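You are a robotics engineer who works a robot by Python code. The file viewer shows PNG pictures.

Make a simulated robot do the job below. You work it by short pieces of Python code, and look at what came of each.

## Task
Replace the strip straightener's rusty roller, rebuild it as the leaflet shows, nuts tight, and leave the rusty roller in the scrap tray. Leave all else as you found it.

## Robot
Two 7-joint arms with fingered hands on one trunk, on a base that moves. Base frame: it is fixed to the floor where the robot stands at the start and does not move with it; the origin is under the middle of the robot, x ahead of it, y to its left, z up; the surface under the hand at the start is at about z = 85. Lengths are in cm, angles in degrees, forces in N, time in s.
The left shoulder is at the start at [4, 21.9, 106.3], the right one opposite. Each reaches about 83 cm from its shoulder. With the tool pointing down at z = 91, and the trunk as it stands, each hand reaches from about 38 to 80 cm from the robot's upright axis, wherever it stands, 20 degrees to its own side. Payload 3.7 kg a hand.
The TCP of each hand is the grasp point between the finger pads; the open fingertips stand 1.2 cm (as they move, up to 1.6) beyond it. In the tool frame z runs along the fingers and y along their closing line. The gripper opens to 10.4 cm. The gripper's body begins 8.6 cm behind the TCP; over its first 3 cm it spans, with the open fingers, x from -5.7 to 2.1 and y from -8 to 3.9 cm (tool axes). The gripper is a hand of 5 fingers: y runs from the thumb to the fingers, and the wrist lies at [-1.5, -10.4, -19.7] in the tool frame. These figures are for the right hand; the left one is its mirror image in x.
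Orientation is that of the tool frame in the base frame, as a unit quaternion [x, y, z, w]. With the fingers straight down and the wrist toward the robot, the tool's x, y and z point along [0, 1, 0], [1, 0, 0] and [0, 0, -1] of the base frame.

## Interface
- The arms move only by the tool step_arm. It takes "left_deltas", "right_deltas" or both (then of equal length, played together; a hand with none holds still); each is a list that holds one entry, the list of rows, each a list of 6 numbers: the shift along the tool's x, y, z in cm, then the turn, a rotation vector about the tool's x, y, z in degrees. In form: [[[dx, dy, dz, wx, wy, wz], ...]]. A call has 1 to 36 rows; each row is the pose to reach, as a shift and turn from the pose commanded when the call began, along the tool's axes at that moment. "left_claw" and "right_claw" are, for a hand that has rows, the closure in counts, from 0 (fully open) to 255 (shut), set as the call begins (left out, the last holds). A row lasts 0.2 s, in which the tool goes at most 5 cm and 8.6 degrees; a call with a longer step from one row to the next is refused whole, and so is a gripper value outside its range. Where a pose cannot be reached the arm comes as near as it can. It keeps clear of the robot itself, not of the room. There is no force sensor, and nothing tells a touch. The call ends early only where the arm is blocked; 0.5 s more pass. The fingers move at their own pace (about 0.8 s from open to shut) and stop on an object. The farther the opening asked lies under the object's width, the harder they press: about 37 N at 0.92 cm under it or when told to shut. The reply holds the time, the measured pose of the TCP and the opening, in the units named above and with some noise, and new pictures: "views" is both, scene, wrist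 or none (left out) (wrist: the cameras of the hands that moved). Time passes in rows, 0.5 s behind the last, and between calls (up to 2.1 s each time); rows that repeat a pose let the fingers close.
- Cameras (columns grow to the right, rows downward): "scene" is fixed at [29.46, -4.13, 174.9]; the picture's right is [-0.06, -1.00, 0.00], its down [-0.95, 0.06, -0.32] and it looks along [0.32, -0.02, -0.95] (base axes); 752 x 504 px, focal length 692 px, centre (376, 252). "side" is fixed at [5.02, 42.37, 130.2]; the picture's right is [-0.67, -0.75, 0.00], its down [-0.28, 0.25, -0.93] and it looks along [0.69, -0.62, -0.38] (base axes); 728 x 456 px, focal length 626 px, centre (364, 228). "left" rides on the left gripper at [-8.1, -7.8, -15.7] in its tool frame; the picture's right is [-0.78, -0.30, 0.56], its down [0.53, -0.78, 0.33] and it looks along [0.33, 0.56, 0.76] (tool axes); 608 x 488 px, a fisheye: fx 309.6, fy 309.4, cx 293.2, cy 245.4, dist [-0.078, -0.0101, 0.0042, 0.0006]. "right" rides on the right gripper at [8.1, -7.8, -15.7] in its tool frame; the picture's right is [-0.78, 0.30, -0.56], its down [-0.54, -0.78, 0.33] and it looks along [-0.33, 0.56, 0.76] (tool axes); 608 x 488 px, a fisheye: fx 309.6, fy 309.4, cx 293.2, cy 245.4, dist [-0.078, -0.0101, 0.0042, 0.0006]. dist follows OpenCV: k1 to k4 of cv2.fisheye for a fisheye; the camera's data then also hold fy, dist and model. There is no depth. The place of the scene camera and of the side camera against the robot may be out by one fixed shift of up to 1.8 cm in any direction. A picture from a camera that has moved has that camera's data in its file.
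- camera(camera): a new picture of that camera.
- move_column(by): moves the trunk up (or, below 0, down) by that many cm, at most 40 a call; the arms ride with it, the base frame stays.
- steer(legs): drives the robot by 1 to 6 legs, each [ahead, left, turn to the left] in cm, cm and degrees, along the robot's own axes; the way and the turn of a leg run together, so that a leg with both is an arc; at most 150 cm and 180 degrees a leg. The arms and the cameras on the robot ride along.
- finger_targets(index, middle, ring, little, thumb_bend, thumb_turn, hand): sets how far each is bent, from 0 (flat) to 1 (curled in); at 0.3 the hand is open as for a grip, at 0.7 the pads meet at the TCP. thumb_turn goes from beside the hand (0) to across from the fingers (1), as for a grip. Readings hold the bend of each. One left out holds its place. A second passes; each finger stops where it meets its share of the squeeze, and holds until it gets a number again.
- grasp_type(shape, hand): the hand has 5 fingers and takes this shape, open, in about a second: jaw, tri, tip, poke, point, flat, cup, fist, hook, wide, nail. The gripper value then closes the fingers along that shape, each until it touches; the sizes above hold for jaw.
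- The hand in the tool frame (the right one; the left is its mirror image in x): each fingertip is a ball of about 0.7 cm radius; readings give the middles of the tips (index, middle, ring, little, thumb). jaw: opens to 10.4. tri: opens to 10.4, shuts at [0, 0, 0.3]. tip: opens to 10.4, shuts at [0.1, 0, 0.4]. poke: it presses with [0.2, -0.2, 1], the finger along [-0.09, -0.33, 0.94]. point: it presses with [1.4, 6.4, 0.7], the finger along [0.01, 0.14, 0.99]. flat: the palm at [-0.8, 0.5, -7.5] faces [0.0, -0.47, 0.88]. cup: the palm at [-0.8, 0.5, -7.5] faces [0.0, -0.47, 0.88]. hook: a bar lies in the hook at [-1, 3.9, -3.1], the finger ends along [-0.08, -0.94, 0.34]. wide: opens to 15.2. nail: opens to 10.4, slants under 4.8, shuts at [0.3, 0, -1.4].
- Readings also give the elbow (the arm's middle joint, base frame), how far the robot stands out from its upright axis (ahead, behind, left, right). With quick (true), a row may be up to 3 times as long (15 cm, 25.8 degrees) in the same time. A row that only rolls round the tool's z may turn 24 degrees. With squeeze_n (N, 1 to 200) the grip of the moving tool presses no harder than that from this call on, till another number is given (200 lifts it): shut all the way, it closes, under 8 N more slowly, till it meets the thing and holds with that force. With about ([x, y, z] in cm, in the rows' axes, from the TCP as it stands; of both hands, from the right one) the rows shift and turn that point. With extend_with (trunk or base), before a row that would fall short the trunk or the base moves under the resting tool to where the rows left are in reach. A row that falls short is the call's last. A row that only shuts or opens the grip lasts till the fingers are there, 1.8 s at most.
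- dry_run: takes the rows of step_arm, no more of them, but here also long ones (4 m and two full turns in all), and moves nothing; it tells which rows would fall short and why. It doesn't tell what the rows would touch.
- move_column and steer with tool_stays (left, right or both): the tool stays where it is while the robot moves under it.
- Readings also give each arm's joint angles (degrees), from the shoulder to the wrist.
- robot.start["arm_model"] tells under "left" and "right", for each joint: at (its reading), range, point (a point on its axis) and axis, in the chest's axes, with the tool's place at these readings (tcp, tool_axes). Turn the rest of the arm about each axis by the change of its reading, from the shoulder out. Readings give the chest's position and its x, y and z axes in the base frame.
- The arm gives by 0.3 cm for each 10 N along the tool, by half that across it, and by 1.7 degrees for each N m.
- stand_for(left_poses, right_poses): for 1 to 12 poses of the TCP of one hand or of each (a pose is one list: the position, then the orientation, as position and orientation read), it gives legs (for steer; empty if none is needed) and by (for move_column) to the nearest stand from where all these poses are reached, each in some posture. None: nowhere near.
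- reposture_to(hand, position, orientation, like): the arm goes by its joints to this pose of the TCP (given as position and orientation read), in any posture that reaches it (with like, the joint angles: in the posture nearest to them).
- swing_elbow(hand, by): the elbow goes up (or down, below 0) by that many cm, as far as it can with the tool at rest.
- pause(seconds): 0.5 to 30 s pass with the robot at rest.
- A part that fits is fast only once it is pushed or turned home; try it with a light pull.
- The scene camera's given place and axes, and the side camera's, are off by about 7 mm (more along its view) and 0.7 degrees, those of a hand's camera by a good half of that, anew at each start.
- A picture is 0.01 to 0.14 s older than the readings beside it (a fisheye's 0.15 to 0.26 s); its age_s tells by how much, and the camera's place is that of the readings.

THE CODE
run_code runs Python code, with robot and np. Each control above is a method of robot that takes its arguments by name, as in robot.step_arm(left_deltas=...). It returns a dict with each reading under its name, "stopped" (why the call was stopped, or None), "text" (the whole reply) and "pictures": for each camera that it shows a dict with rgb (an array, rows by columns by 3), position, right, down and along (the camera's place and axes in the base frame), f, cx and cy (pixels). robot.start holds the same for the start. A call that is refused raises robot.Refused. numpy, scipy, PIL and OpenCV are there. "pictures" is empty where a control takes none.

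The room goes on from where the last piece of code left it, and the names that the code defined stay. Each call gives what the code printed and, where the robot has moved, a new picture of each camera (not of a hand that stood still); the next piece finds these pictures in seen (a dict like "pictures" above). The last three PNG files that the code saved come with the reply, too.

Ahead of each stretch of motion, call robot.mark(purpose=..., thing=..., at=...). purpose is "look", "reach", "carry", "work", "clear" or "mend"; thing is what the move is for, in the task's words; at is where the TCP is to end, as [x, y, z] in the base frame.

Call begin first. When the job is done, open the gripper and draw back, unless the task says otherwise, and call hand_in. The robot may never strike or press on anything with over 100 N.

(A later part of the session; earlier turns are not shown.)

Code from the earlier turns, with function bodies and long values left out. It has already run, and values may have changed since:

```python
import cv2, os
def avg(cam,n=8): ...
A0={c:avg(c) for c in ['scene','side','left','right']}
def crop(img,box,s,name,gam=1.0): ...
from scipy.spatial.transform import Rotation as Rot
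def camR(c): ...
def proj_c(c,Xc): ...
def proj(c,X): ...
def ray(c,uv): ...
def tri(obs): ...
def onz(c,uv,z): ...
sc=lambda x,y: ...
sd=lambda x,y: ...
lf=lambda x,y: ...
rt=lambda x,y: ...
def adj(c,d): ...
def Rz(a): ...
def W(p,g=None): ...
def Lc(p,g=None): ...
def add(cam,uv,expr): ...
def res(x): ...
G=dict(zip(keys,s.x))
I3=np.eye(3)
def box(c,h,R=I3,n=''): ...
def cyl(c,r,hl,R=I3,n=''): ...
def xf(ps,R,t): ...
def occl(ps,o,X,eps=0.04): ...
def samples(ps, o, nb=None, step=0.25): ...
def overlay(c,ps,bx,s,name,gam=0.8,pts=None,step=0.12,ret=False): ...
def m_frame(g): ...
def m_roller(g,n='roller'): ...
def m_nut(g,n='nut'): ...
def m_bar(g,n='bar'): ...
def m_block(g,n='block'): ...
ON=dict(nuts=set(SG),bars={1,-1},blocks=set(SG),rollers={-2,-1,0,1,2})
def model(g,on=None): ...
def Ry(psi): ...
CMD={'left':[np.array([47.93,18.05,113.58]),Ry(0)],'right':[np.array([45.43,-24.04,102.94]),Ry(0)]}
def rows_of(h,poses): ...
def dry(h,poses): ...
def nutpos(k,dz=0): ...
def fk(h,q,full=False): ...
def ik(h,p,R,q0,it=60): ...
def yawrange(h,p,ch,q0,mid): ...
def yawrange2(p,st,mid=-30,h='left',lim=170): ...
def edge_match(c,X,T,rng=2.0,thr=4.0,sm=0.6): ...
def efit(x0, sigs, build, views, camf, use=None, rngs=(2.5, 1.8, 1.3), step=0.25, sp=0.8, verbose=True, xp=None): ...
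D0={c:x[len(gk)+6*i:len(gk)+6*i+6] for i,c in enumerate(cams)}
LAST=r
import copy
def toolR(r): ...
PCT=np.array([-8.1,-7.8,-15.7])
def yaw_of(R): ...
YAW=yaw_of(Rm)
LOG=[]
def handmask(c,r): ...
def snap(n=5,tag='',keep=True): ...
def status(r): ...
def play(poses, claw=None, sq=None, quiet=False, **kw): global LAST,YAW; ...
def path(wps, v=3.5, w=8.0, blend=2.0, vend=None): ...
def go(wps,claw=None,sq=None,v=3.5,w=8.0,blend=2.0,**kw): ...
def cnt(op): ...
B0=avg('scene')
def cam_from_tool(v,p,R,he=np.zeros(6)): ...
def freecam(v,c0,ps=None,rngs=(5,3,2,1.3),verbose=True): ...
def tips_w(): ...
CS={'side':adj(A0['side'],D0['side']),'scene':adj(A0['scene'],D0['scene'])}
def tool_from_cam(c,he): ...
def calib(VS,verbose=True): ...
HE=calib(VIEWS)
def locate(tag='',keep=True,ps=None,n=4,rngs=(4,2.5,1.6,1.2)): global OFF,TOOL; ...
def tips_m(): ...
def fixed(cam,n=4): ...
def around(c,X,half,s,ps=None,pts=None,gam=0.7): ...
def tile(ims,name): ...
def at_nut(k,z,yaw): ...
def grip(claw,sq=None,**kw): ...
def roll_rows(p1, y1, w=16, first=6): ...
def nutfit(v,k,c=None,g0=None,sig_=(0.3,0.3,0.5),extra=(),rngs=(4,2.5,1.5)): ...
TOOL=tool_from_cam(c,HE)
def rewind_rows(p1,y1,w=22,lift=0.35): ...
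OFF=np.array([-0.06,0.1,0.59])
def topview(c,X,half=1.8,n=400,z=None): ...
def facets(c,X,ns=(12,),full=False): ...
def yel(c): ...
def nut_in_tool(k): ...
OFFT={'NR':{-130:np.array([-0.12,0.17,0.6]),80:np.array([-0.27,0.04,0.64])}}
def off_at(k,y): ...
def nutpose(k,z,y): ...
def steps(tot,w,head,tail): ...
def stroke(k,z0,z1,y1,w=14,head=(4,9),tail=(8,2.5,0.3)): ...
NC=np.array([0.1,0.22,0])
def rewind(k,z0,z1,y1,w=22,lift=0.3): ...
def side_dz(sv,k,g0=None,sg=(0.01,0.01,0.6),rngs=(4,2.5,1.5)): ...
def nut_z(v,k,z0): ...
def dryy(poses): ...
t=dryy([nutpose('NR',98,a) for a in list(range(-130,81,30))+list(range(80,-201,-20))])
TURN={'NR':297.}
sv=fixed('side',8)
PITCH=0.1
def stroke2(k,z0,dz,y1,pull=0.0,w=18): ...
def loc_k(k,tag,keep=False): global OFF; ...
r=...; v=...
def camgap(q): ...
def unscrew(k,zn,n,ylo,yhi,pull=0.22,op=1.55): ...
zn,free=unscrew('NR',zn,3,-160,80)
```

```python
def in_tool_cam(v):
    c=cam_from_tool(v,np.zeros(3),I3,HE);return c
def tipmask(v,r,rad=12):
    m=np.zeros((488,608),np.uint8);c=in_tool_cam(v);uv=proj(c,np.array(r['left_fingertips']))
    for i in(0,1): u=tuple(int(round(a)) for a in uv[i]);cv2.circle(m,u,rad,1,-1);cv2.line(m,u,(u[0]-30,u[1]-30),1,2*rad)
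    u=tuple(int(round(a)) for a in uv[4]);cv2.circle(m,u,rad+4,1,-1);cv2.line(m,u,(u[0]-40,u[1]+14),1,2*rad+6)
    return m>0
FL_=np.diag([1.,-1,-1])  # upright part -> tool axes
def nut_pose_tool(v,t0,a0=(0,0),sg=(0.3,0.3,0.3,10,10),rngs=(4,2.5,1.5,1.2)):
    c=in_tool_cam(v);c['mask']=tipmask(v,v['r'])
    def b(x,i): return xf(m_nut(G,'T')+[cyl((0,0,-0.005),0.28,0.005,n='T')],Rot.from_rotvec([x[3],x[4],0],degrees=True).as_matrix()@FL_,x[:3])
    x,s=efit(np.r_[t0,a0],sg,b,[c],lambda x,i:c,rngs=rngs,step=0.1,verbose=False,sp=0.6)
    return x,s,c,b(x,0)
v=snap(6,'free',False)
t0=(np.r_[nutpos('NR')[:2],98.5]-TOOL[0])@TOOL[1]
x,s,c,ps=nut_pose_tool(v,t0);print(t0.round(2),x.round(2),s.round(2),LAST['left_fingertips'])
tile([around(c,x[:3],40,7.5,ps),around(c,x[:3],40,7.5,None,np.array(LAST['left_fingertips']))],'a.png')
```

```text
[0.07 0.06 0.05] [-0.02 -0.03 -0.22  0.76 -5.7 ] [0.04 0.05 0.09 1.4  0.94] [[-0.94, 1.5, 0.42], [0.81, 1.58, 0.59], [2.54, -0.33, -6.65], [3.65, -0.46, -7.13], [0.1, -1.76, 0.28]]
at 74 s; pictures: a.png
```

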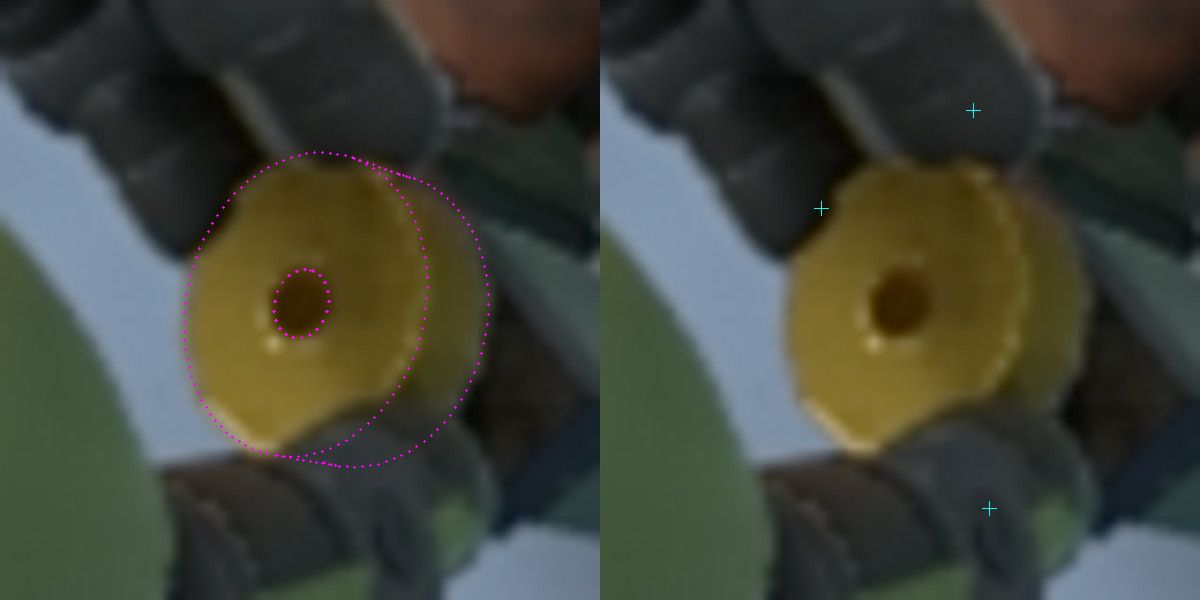

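```python
robot.mark(purpose='carry',thing='nut',at=[52,-18,87.0])
p0=CMD['left'][0].copy()
r=play([(p0+[0,0,z],YAW) for z in(0.3,0.9,1.8,2.6,3.0)]);print(r['left_fingertips'])
ON['nuts']-={'NR'}
r=robot.move_column(by=14,tool_stays='left');LAST=r;print(r['text'])
v=loc_k('NR','lifted');v['mask']=None
x,s,c,ps=nut_pose_tool(v,x[:3],x[3:]);print(x.round(2))
sv=fixed('side')
tile([around(c,x[:3],60,5,ps),around(sv,nutpos('NR',1.5),40,7.5)],'a.png')
```

```text
t 75.6 stop None pos [51.85, -6.1, 101.1] err [-0.16  0.29  0.21] rot [ 0.12  0.1  -0.1 ] yaw 80.0 open 1.79
[[-0.78, 1.41, 0.42], [0.81, 1.58, 0.59], [2.54, -0.33, -6.65], [3.65, -0.46, -7.13], [0.1, -1.76, 0.28]]
time_s: 78.4
left_position: [51.82, -6.31, 100.96]
left_orientation: [0.088, 0.996, 0.002, -0.002]
left_opening: 1.94
left_shape: tri
left_bend: [0.64, 0.63, 1.0, 1.0, 0.62, 1.0]
left_fingertips: [[-0.89, 1.53, 0.38], [0.85, 1.54, 0.47], [2.54, -0.33, -6.65], [3.65, -0.46, -7.13], [-0.03, -1.68, 0.29]]
left_joint angles: [116.4, 2.7, -127.4, 81.7, 113.9, -98.2, 162.6]
left_elbow: [42.54, 9.87, 133.53]
right_position: [38.82, -37.61, 116.91]
right_orientation: [0.817, 0.577, 0.0, -0.002]
right_opening: 10.35
right_shape: jaw
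right_bend: [0.3, 0.3, 0.3, 0.3, 0.3, 0.97]
right_fingertips: [[0.58, 5.83, 0.36], [-1.09, 5.88, 0.52], [-2.8, 5.93, 0.06], [-4.23, 5.71, -1.92], [-0.07, -5.9, 0.17]]
right_joint angles: [-16.2, 135.4, 30.6, 117.6, 101.6, -51.7, 55.3]
right_elbow: [0.81, -44.72, 141.92]
trunk travel left (down, up): [-44.0, 3.1]
robot x, y, heading: [4.5, 0.32, -19.8]
stands out: [53.1, 31.5, 28.8, 51.5]
chest position: [4.3, 0.01, 120.16]
chest axes: [[0.9418, -0.336, -0.0024], [0.336, 0.9418, 0.0013], [0.0018, -0.002, 1.0]]
lifted tool [ 51.82  -6.31 101.5 ] OFF [-0.2   0.08  0.61] rot [ 0.55  0.26 -0.17] -read [-0.    0.    0.54] sd 0.033
[ 0.18  0.18  0.14 -4.15 -3.35]
at 78 s; pictures: scene, right, left, side, a.png
```

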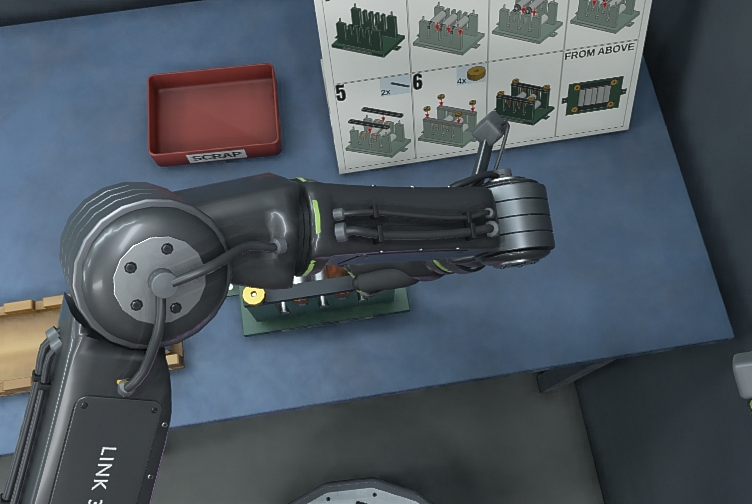

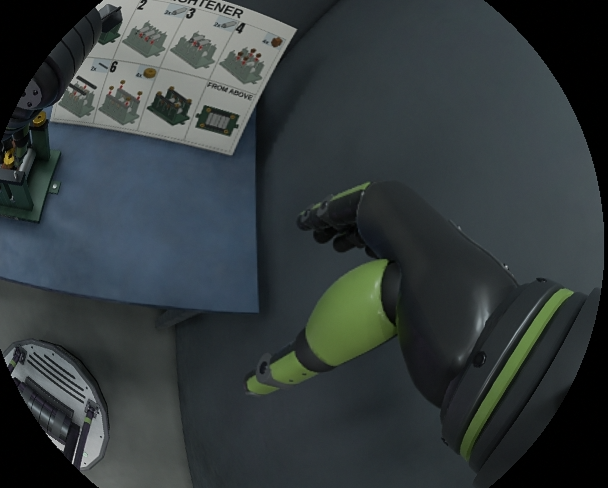

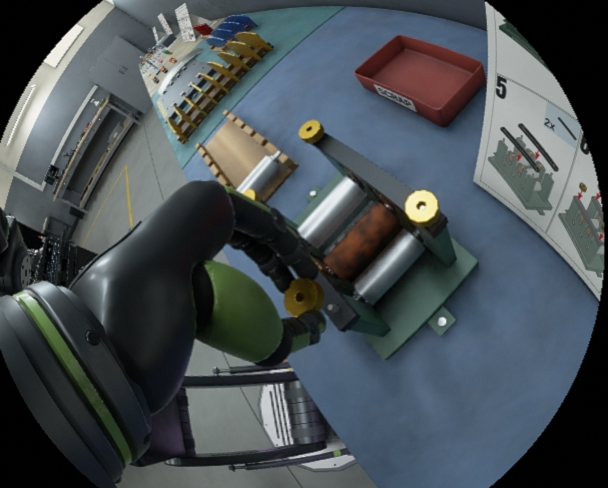

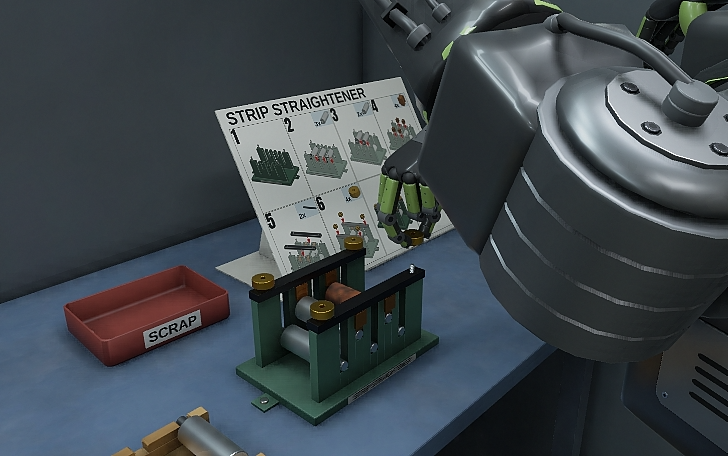

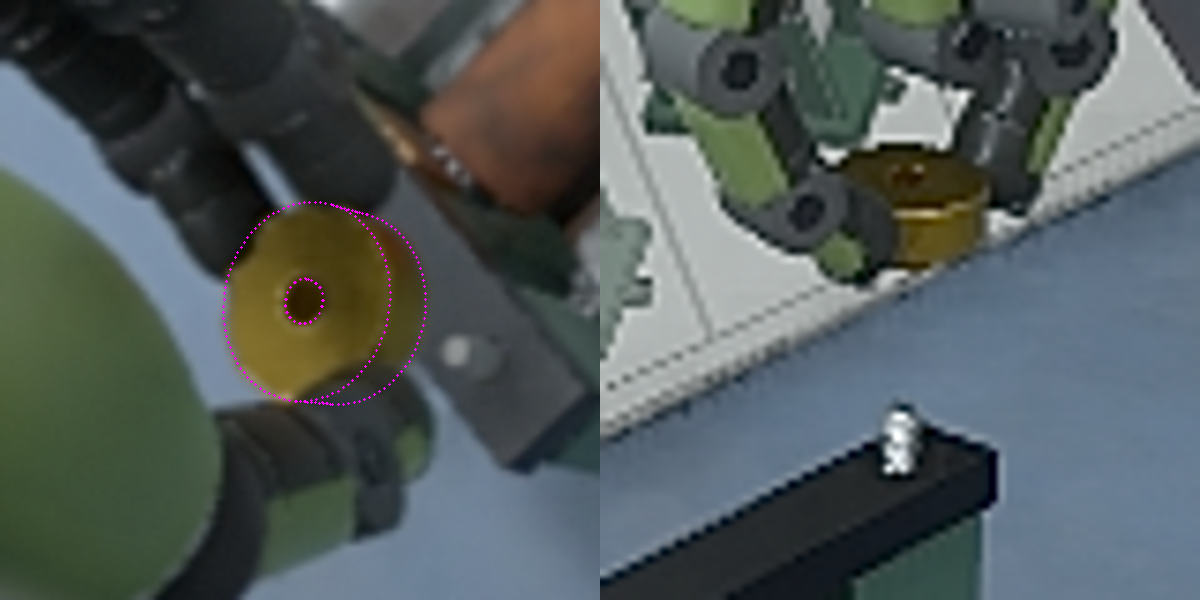

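```python
sv=fixed('side',12);v=loc_k('NR','lifted');v2=snap(10,'',False);c=dict(v['fit']);c['rgb']=v2['rgb']
b0=nutpos('NR',-G['nh'])
stud=[cyl(b0+[0,0,0.4],0.28,0.4),cyl(b0+[0,0,0.95],0.17,0.15),cyl(b0,0.4,0.001)]
nt=TOOL[0]+TOOL[1]@x[:3];nutm=xf(m_nut(G)+[cyl((0,0,-1.09),0.6,0.25)],I3,nt)
tile([around(c,b0+[0,0,.4],16,18,gam=0.6),around(c,b0+[0,0,.4],16,18,stud,gam=0.6)],'a.png')
tile([around(sv,b0+[0,0,2.3],28,11,gam=0.6),around(sv,b0+[0,0,2.3],28,11,stud+nutm,gam=0.6)],'b.png')
rv=fixed('right',10);rv=adj(avg('right',10),D0['right'])
tile([around(rv,b0+[0,0,2.3],25,12,gam=0.6)],'c.png')
```

```text
lifted tool [ 51.82  -6.31 101.5 ] OFF [-0.2   0.08  0.61] rot [ 0.53  0.25 -0.16] -read [-0.    0.    0.54] sd 0.033
at 78 s; pictures: a.png, b.png, c.png
```

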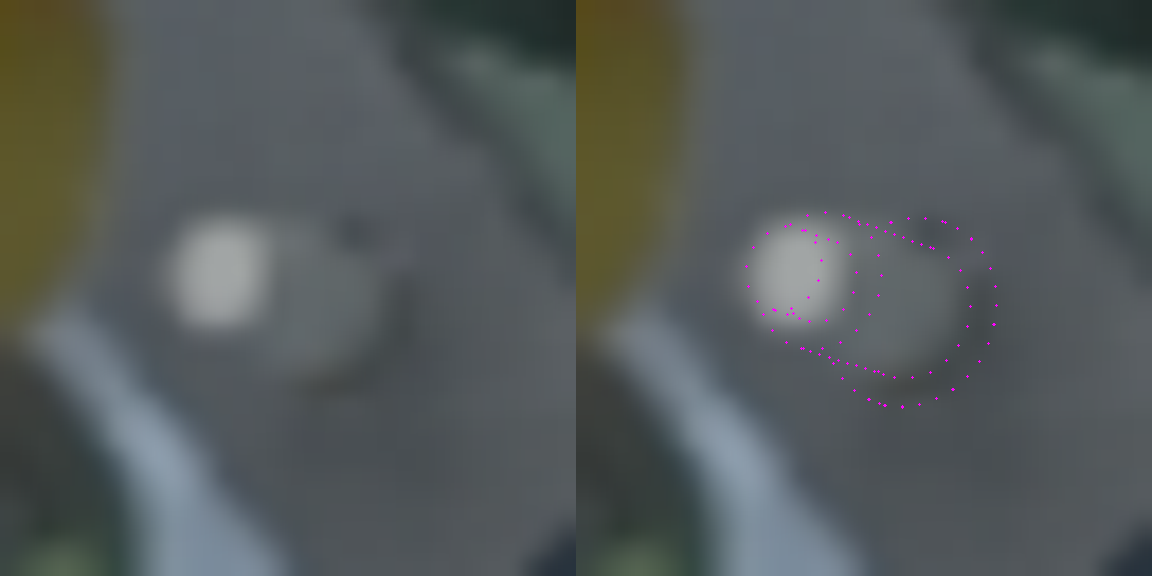

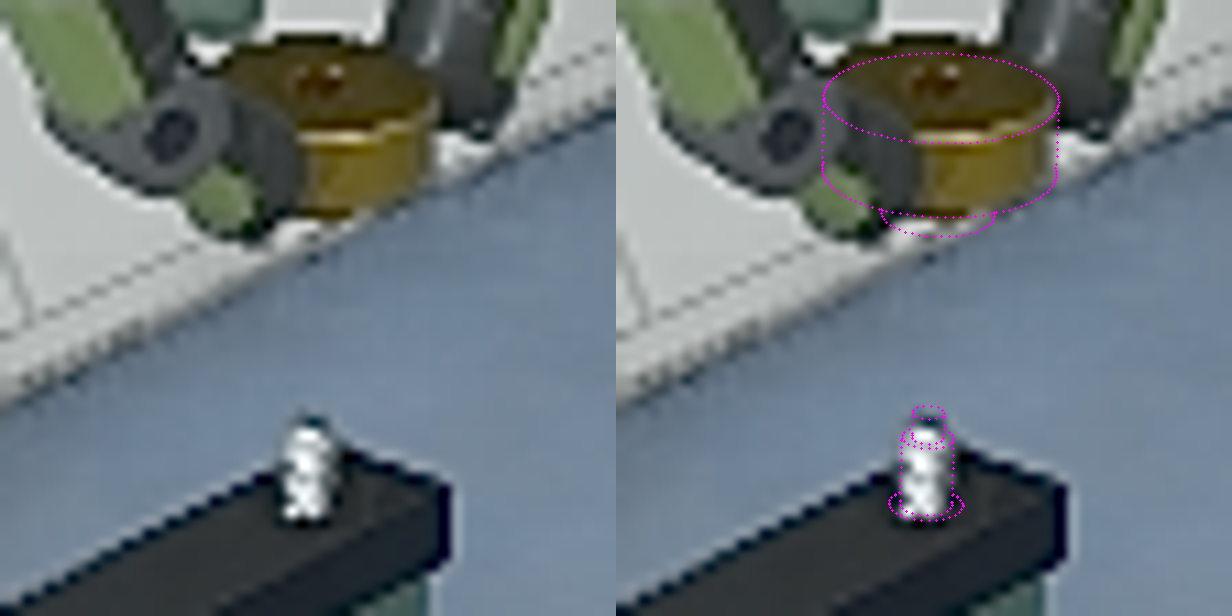

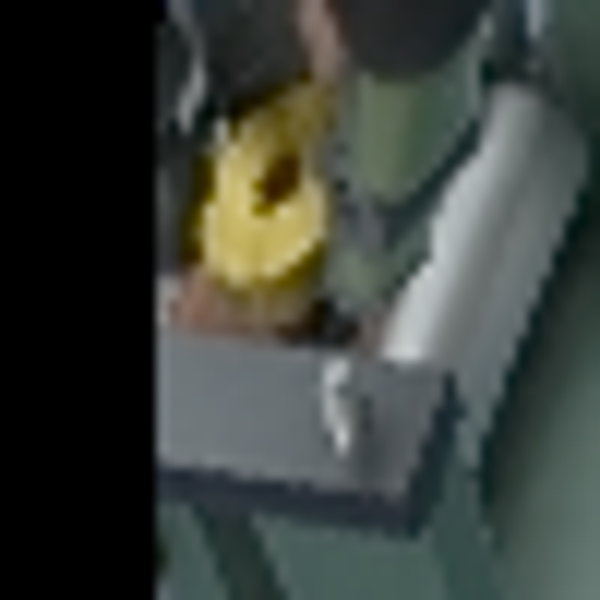

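```python
ZT=G['zb']-G['ph'];print(ZT)
def m_nut(g,n='nut'): return [cyl((0,0,-g['nt']/2),g['nr'],g['nt']/2,n=n)]
def settle(ps,n=1):
    # ease the last step so that the hand picture is taken at rest
    a,b=ps[-2] if len(ps)>1 else (CMD['left'][0],YAW),ps[-1]
    return ps[:-1]+[(a[0]+(b[0]-a[0])*f,a[1]+(b[1]-a[1])*f) for f in(0.75,0.97)]+[b]
def go(wps,claw=None,sq=None,v=3.5,w=8.0,blend=2.0,**kw): return play(settle(path(wps,v,w,blend)),claw,sq,**kw)
OFF=np.array([-0.17,0.12,0.6])
PUT={'NR':(np.array([47.5,-18]),0.),'FR':(np.array([64,-17.5]),-30.),'NL':(np.array([61,22]),-80.),'FL':(np.array([67,18]),-80.)}
def tp_(xy,z,y,nc=None): return (np.r_[xy,z]-OFF-Ry(y)@(NC if nc is None else nc),float(y))
xy,y=PUT['NR']
wp=[((49.5,-15,101.5),45),tp_(xy,96,15),tp_(xy,ZT+G['nh']+1.2,y)]
print(dryy(wp))
r=go(wp);print(r['left_elbow'],r['left_fingertips'])
v=locate('overtable',False,rngs=(5,3,1.8,1.2))
x,s,c,ps=nut_pose_tool(v,x[:3],x[3:]);print(x.round(2))
overlay(v['fit'],model(G),(0,0,608,488),2,'a.png')
```

```text
85.89695621906472
every row is in reach
t 81.7 stop None pos [47.15, -18.19, 88.07] err [-0.3   0.03  0.23] rot [ 0.16 -0.16  0.  ] yaw -0.0 open 1.87
[44.89, 8.35, 121.14] [[-0.89, 1.53, 0.38], [0.85, 1.54, 0.47], [2.54, -0.33, -6.65], [3.65, -0.46, -7.13], [-0.03, -1.68, 0.29]]
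overtable tool [ 46.79 -18.78  88.99] OFF [-0.66 -0.56  1.15] rot [-1.33 -0.07  0.93] -read [-0.36 -0.59  0.92] sd 0.755
[ 0.2   0.18  0.17 -1.37 -3.85]
at 82 s; pictures: scene, left, side, a.png
```

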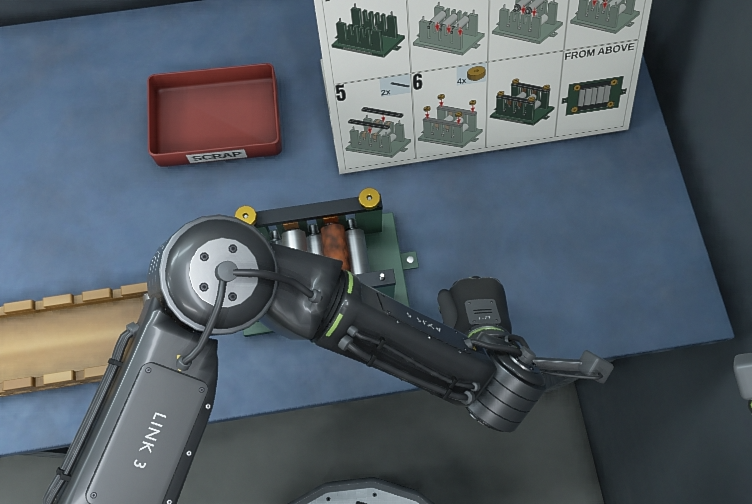

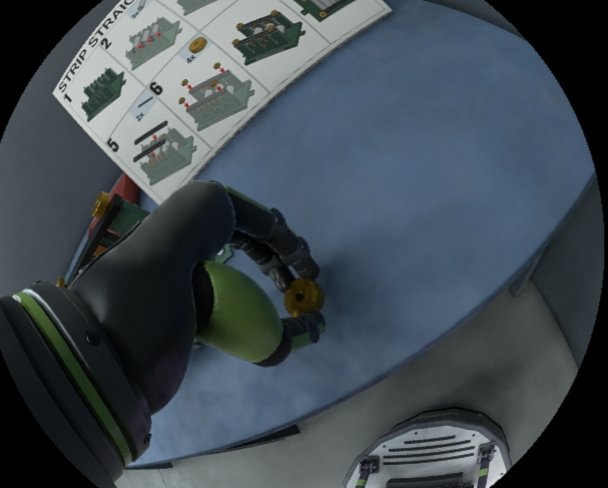

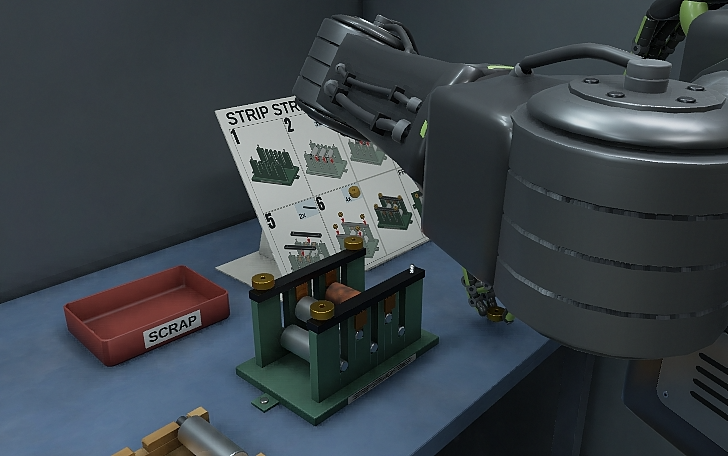

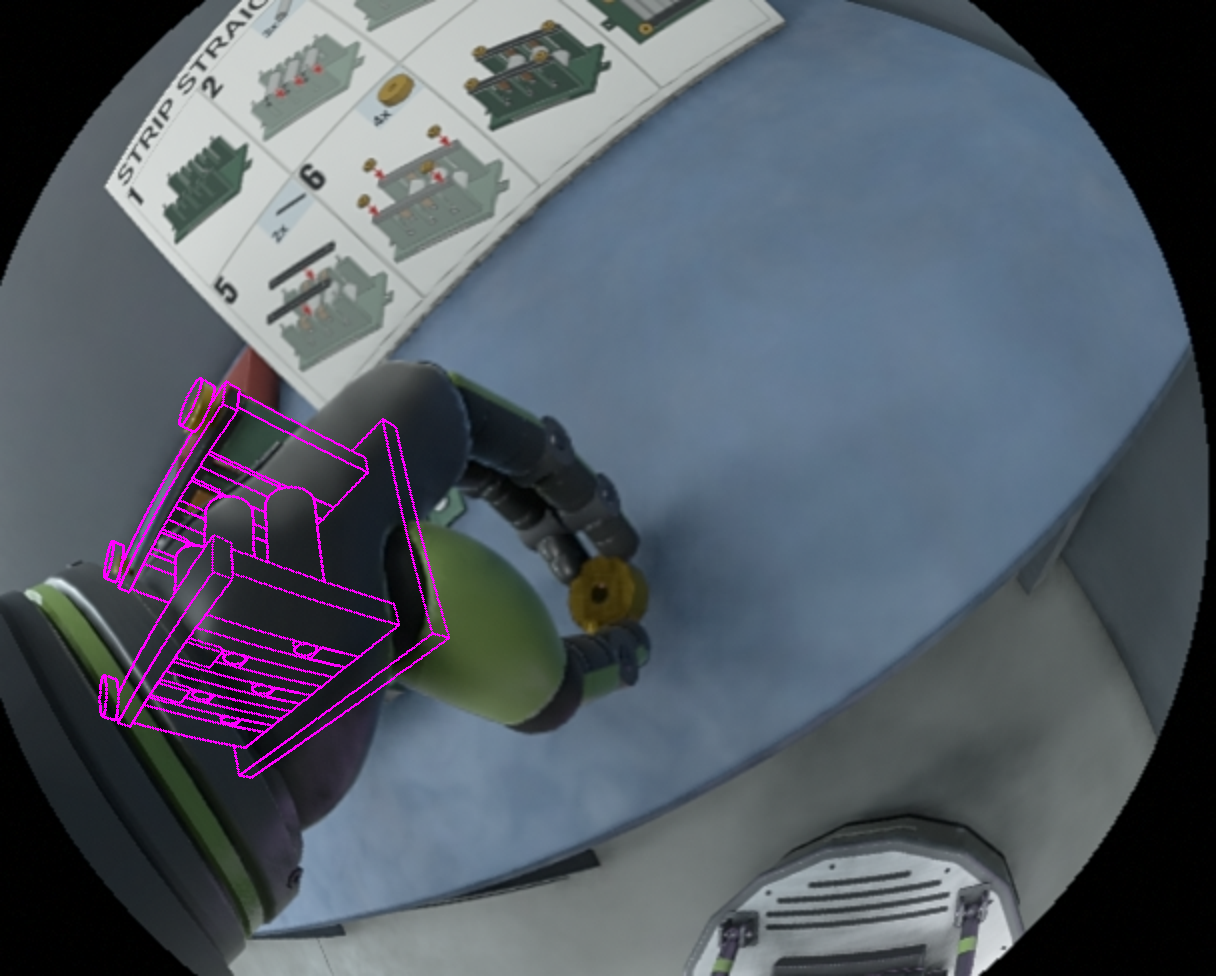

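```python
OFF=np.array([-0.2,0.08,0.65])
sv=fixed('side',8)
g0=CMD['left'][0]+OFF+Ry(YAW)@np.array([0.12,0.15,0.0])
def freenut(cs,g0,sg=(0.1,0.1,0.5),rngs=(3,2,1.3)):
    x,s=efit(np.zeros(3),sg,lambda x,i:xf(m_nut(G,'T'),I3,g0+x),cs,lambda x,i:cs[i],rngs=rngs,step=0.12,verbose=False);return g0+x
g=freenut([sv],g0);print(g0,g)
tile([around(sv,g0,25,12,xf(m_nut(G),I3,g0)),around(sv,g0,25,12,xf(m_nut(G),I3,g))],'a.png')
```

```text
[ 47.4        -18.02        88.48695838] [ 47.502064   -17.9403604   88.53306937]
at 82 s; pictures: a.png
```

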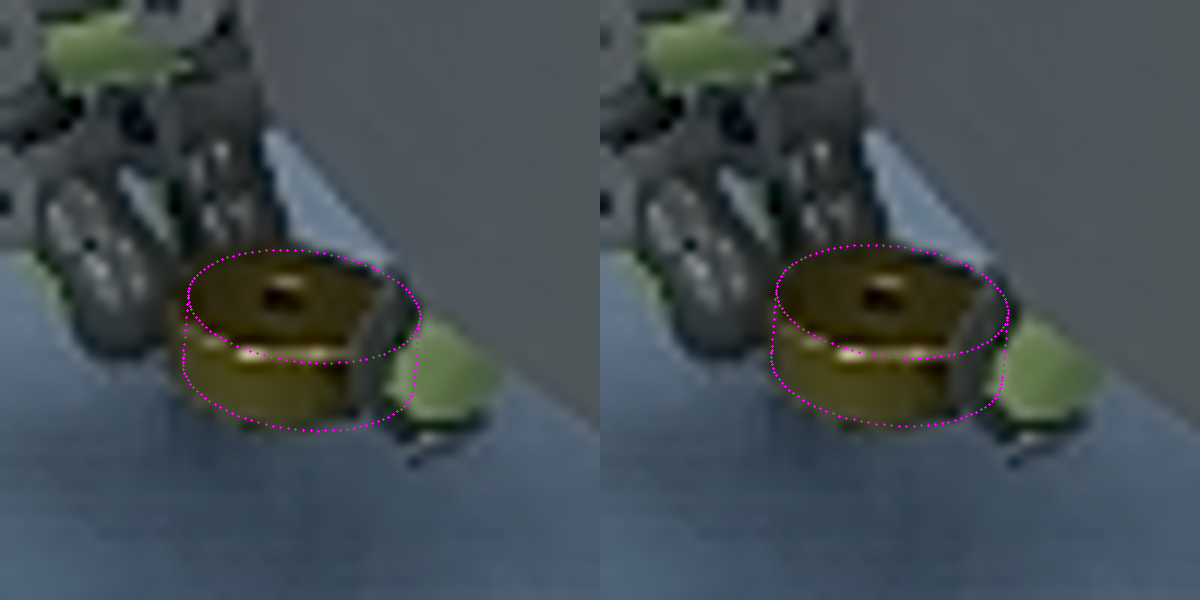

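```python
p0=CMD['left'][0].copy()
r=play([(p0-[0,0,z],YAW) for z in(0.5,0.95,1.2,1.3)])
v=snap(4,'',False);x,s,c,ps=nut_pose_tool(v,x[:3],x[3:]);print('in hand',x.round(2))
PUTCMD={'NR':(CMD['left'][0].copy(),YAW)}
robot.mark(purpose='clear',thing='nut',at=[47.5,-18,92.0])
r=grip(cnt(4.0))
v=snap(4,'',False);x,s,c,ps=nut_pose_tool(v,[0.15,0.2,0.0],sg=(0.3,0.3,0.3,3,3));print('standing',x.round(2))
sv=fixed('side',6);g=freenut([sv],np.array([47.5,-17.95,87.24]));print(g)
tile([around(c,x[:3],40,7.5,ps),around(sv,g,25,12,xf(m_nut(G),I3,g))],'a.png')
OFFT['FR']={-130:np.array([-0.13,0.15,0.6]),80:np.array([-0.2,0.08,0.6])}
print(dryy([((47.5,-18,94),0),((55,-12,103),-50)]+[nutpose('FR',98,a) for a in list(range(-100,-181,-20))+list(range(-160,121,20))]))
```

```text
t 82.8 stop None pos [47.2, -18.16, 86.87] err [-0.25  0.06  0.33] rot [-0.   -0.16  0.  ] yaw -0.0 open 1.82
in hand [ 0.15  0.13  0.11  0.23 -1.9 ]
t 84.3 stop None pos [47.2, -18.16, 86.91] err [-0.25  0.06  0.37] rot [-0.   -0.16  0.  ] yaw -0.0 open 4.06
   tips [[-0.81, 2.74, 0.46], [0.84, 2.67, 0.44], [-0.01, -2.79, 0.29]]
standing [ 0.19  0.23 -0.06  2.46 -0.62]
[ 47.49431403 -17.95486332  86.96595543]
left hand would fall short: row 7, 8 (row 7: joint 6 at its end (1 is at the shoulder); short by 0.2 cm and 16.0 degrees; another posture of the arm reaches the last pose; with extend_with the robot looks for a place from which the rows are in reach)
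at 84 s; pictures: scene, left, side, a.png
```

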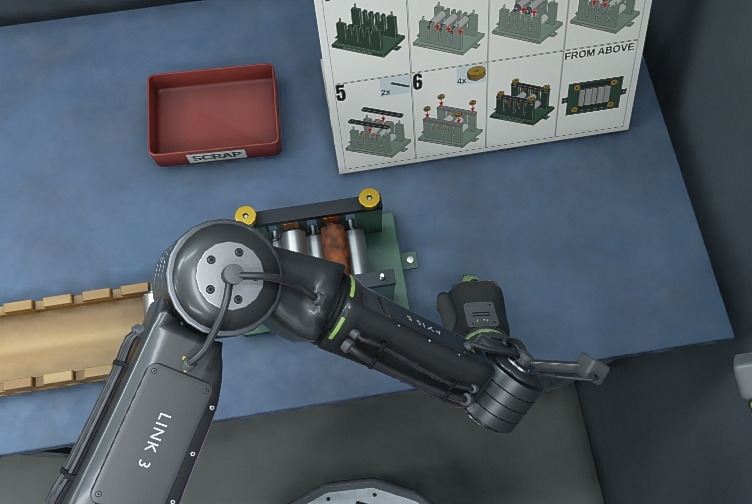

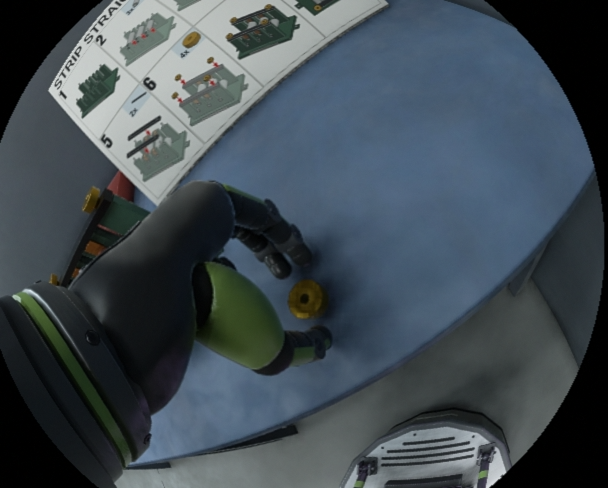

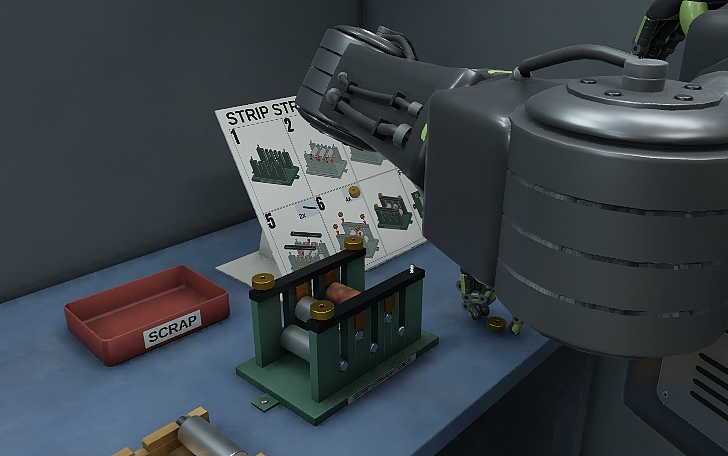

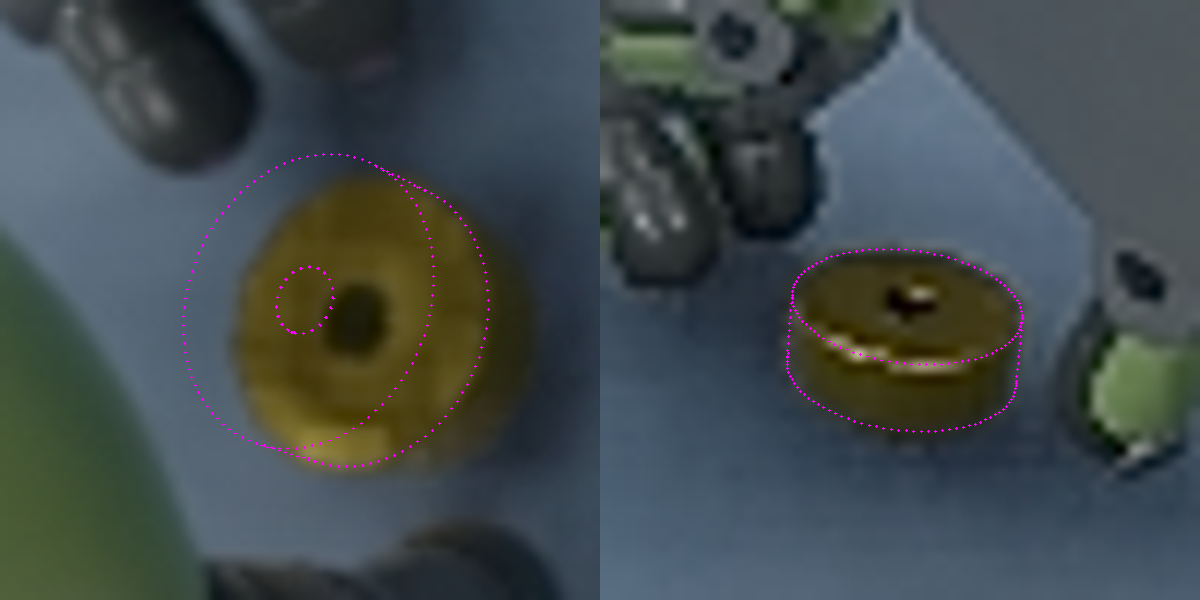

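```python
v=snap(6,'',False)
x,s,c,ps=nut_pose_tool(v,[0.15,0.2,0.6],sg=(0.3,0.3,0.5,0.5,0.5));print('standing in tool',x.round(2),s.round(2))
ch=cam_from_tool(v,np.array(LAST['left_position'])+[0.03,0.03,0.5],CMD['left'][1],HE);ch['mask']=None
g=freenut([sv,ch],np.array([47.5,-17.95,86.85]),sg=(0.4,0.4,0.5));print(g)
rv=adj(avg('right',8),D0['right'])
print('tri',tri([(sv,proj(sv,np.array([47.494,-17.955,86.966]))[0]),(ch,proj(c,x[:3])[0])]))
tile([around(c,x[:3],40,7.5,ps),around(sv,g,25,12,xf(m_nut(G),I3,g)),around(rv,g,25,12,xf(m_nut(G),I3,g))],'a.png')
tile([around(sv,W((-6,9,86.5)),50,7,model(G),gam=0.6),around(sv,W((-6,9,86.5)),50,7,None,gam=0.6)],'b.png')
```

```text
standing in tool [ 0.1   0.12  0.55 -0.3   0.26] [0.03 0.03 0.06 0.43 0.42]
[ 47.35457955 -18.02893947  86.88027074]
tri (array([ 47.4355809 , -18.00097092,  86.90089037]), [array([0.5, 0.5]), array([-1., -1.])])
at 84 s; pictures: a.png, b.png
```

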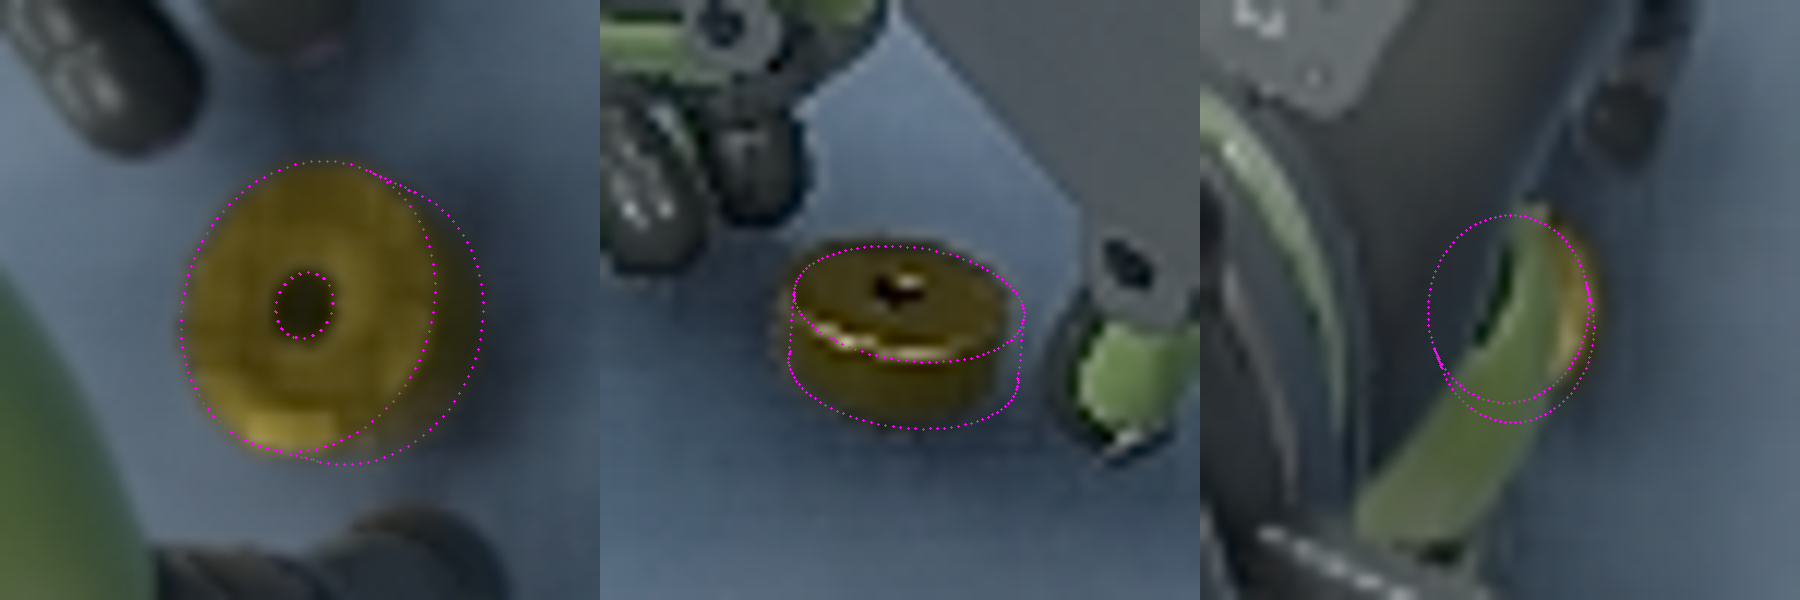

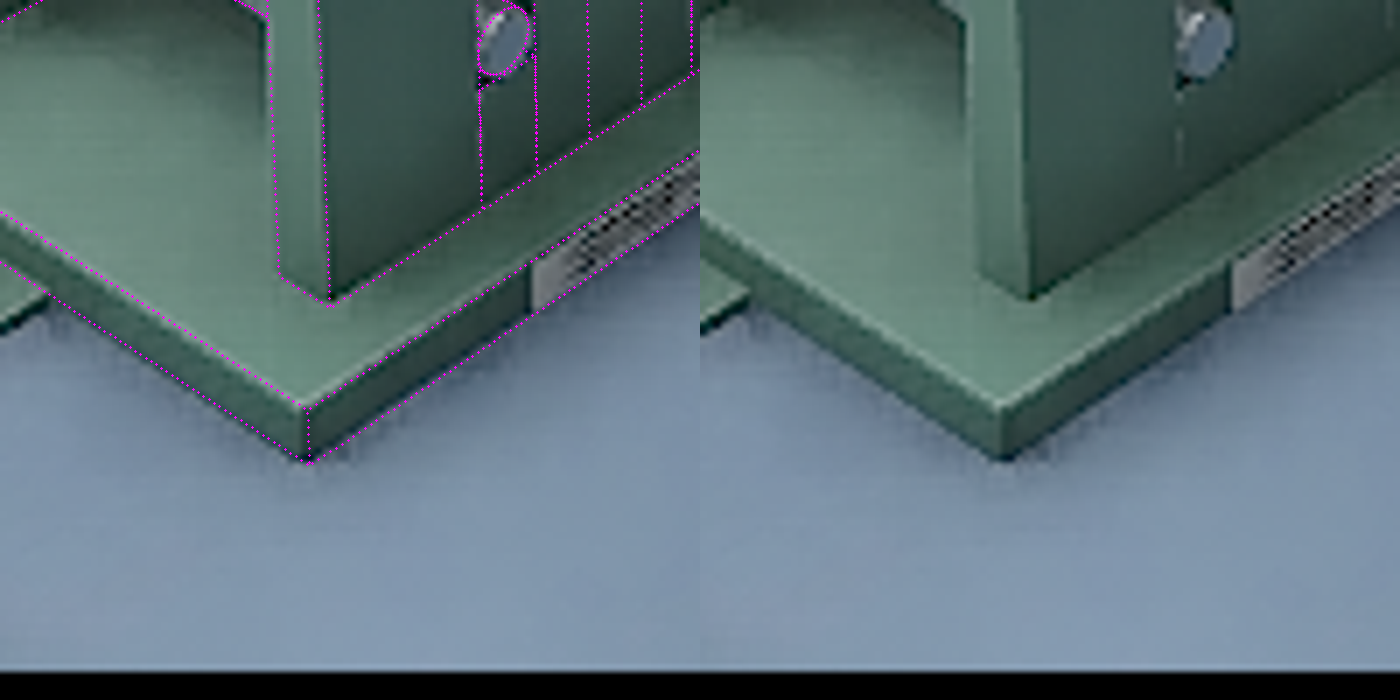

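```python
crop(A0['side']['rgb'],(600,240,660,290),12,'a.png',0.7)
crop(B0['rgb'],(70,265,200,395),8,'b.png',0.8)
crop(sv['rgb'],(100,385,270,456),8,'c.png',0.7)
```

```text
at 84 s; pictures: a.png, b.png, c.png
```

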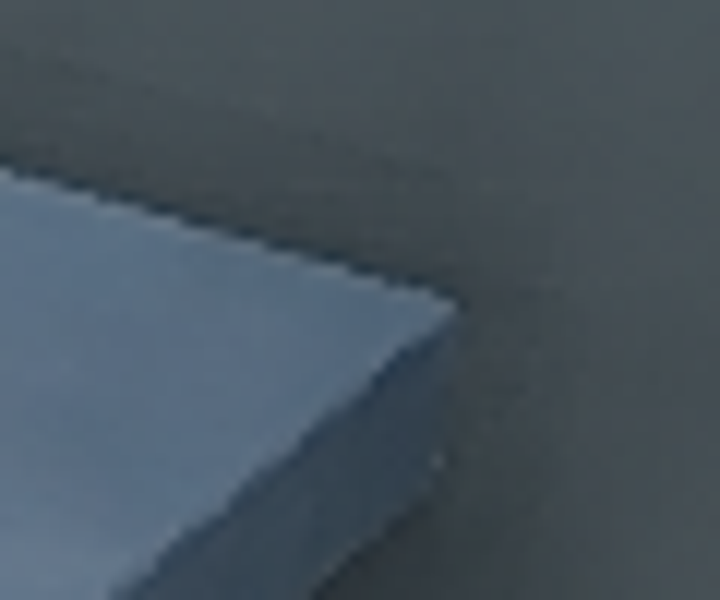

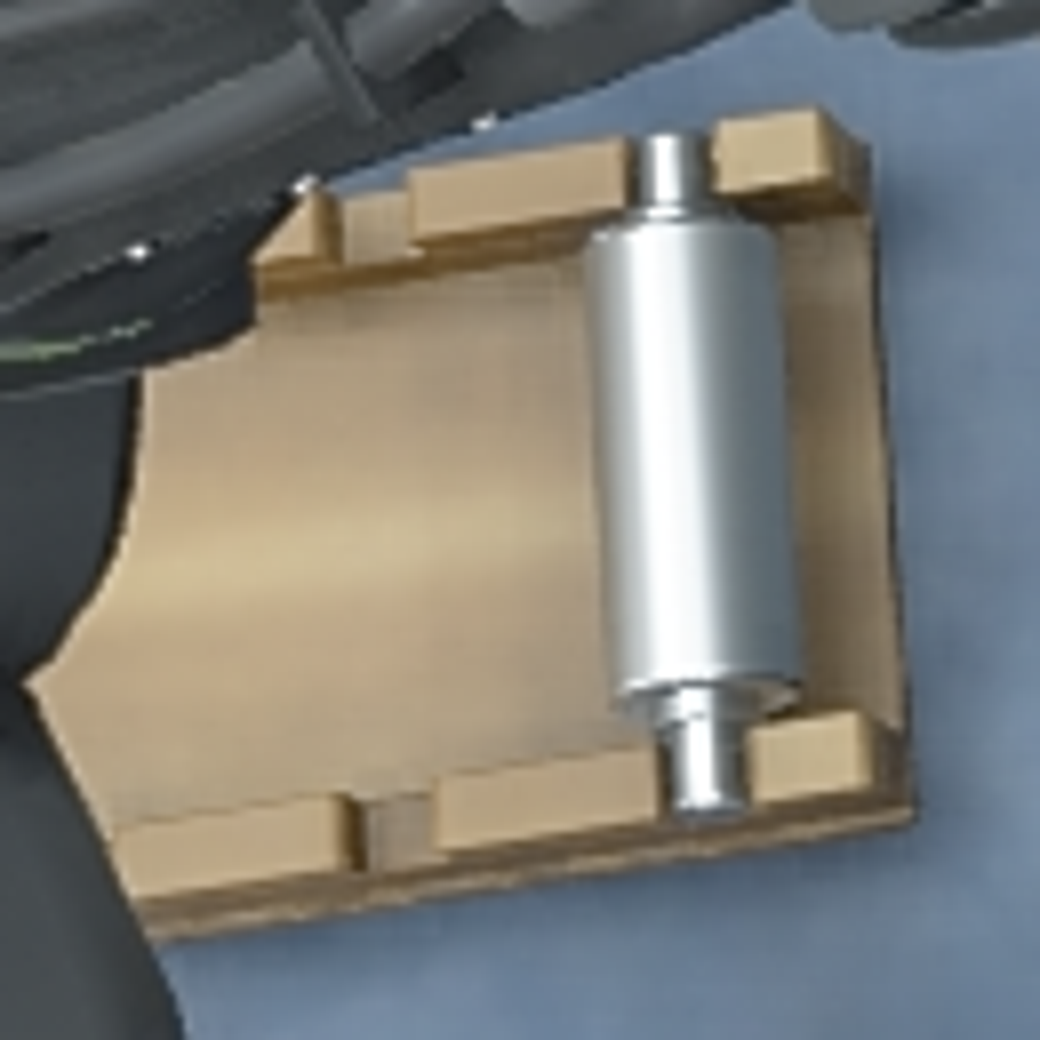

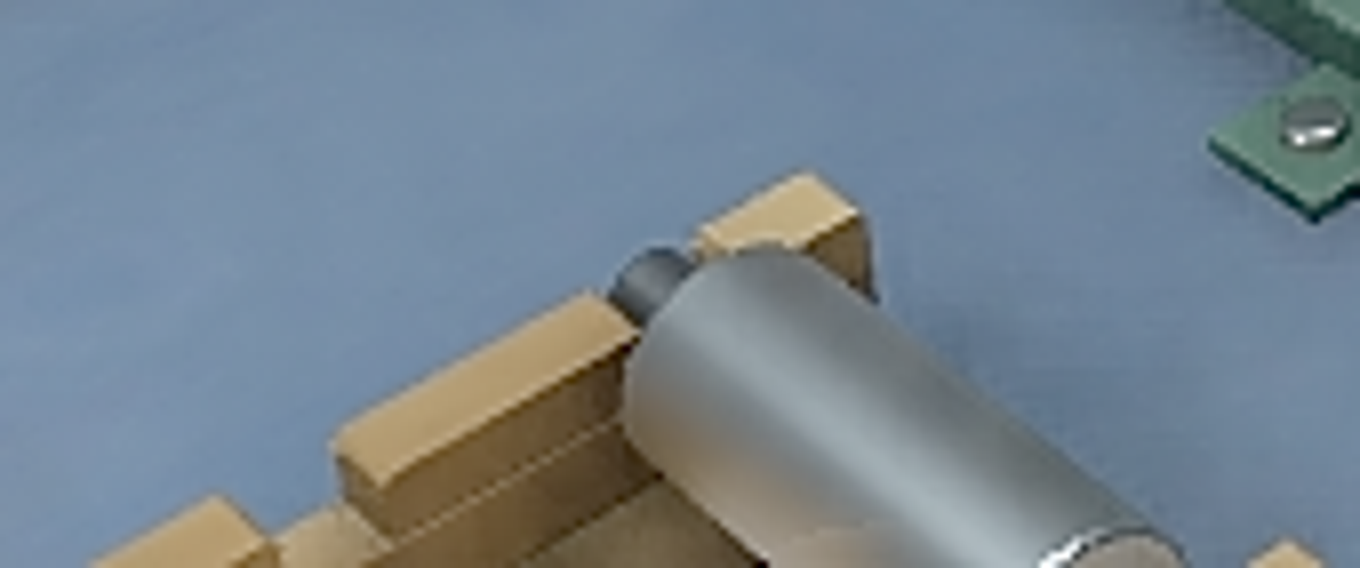

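```python
cs_,cd_=CS['scene'],CS['side']
s8=lambda x,y:(70+x/8,265+y/8);d8=lambda x,y:(100+x/8,385+y/8)
for n,a,b in [('corner',(735.3,337),(638.5,265.25)),('post FR far',s8(818,106),d8(806,171)),('post FR near',s8(829,178),d8(862,210)),('post far-left',s8(714,120),d8(694,235)),('post2 far right',s8(623,138),d8(592,292)),('post2 far left',s8(405,171),d8(331,439)),('post2 near left',s8(412,242),d8(381,490))]:
    X,e=tri([(cs_,a),(cd_,b)]);print(n,X.round(2),Lc(X).round(2),e)
crop(A0['scene']['rgb'],(715,317,752,357),12,'a.png',0.7)
```

```text
corner [ 44.45 -51.31  85.62] [-16.6  -51.61  85.62] [array([-0.2, -0.3]), array([0.3, 0. ])]
post FR far [55.52 20.54 88.66] [ 1.59 18.77 88.66] [array([0., 0.]), array([-0., -0.])]
post FR near [54.34 20.35 88.63] [ 0.4  18.71 88.63] [array([-0.2, -0.1]), array([0.3, 0.1])]
post far-left [55.38 22.18 88.63] [ 1.61 20.43 88.63] [array([0.2, 0.1]), array([-0.2, -0.1])]
post2 far right [55.17 23.63 88.65] [ 1.55 21.89 88.65] [array([0., 0.]), array([-0.1, -0. ])]
post2 far left [54.84 27.11 88.59] [ 1.57 25.38 88.59] [array([0., 0.]), array([-0., -0.])]
post2 near left [53.7  26.98 88.49] [ 0.42 25.37 88.49] [array([-0.1, -0.1]), array([0.2, 0.1])]
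at 84 s; pictures: a.png
```

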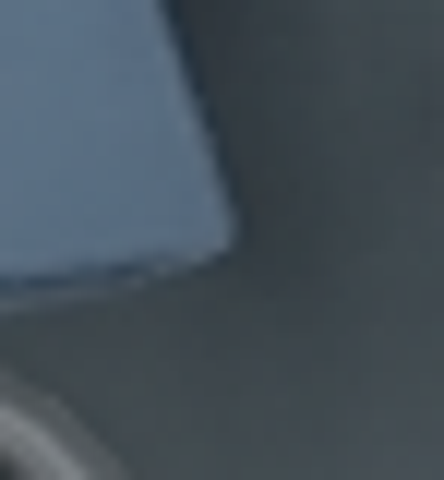

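```python
NUTXY={'NR':np.array([47.43,-18.0])};ZN_T=86.92
robot.mark(purpose='reach',thing='nut',at=[61.3,-5.2,97.3])
p0=CMD['left'][0].copy()
r=go([(p0+[0,0,4],-3),((50,-16,99),-40),((57,-9,102.5),-95),nutpose('FR',100.3,-140)],v=4,w=8.3,blend=2.5);print(r['left_elbow'],r['left_joint angles'],camgap(r['left_joint angles']))
v=loc_k('FR','hoverFR',True);print(nut_z(v,'FR',97.9))
print([l for l in r['text'].split('\n') if 'allow' in l])
```

```text
t 88.7 stop None pos [61.58, -4.91, 99.96] err [-0.    0.18  0.26] rot [-0.26  0.25 -0.05] yaw -140.0 open 4.06
[46.95, 18.85, 120.25] [89.1, 21.7, -90.3, 43.4, 126.8, -94.2, -97.6] 4.3
hoverFR tool [ 61.31  -4.98 100.49] OFF [-0.27  0.11  0.79] rot [ 0.02 -0.26  0.07] -read [-0.27 -0.07  0.53] sd 0.029
98.07492406346088
["left joints allow a turn about the tool's z of: [20.0, -250.0]"]
at 89 s; pictures: scene, left, side
```

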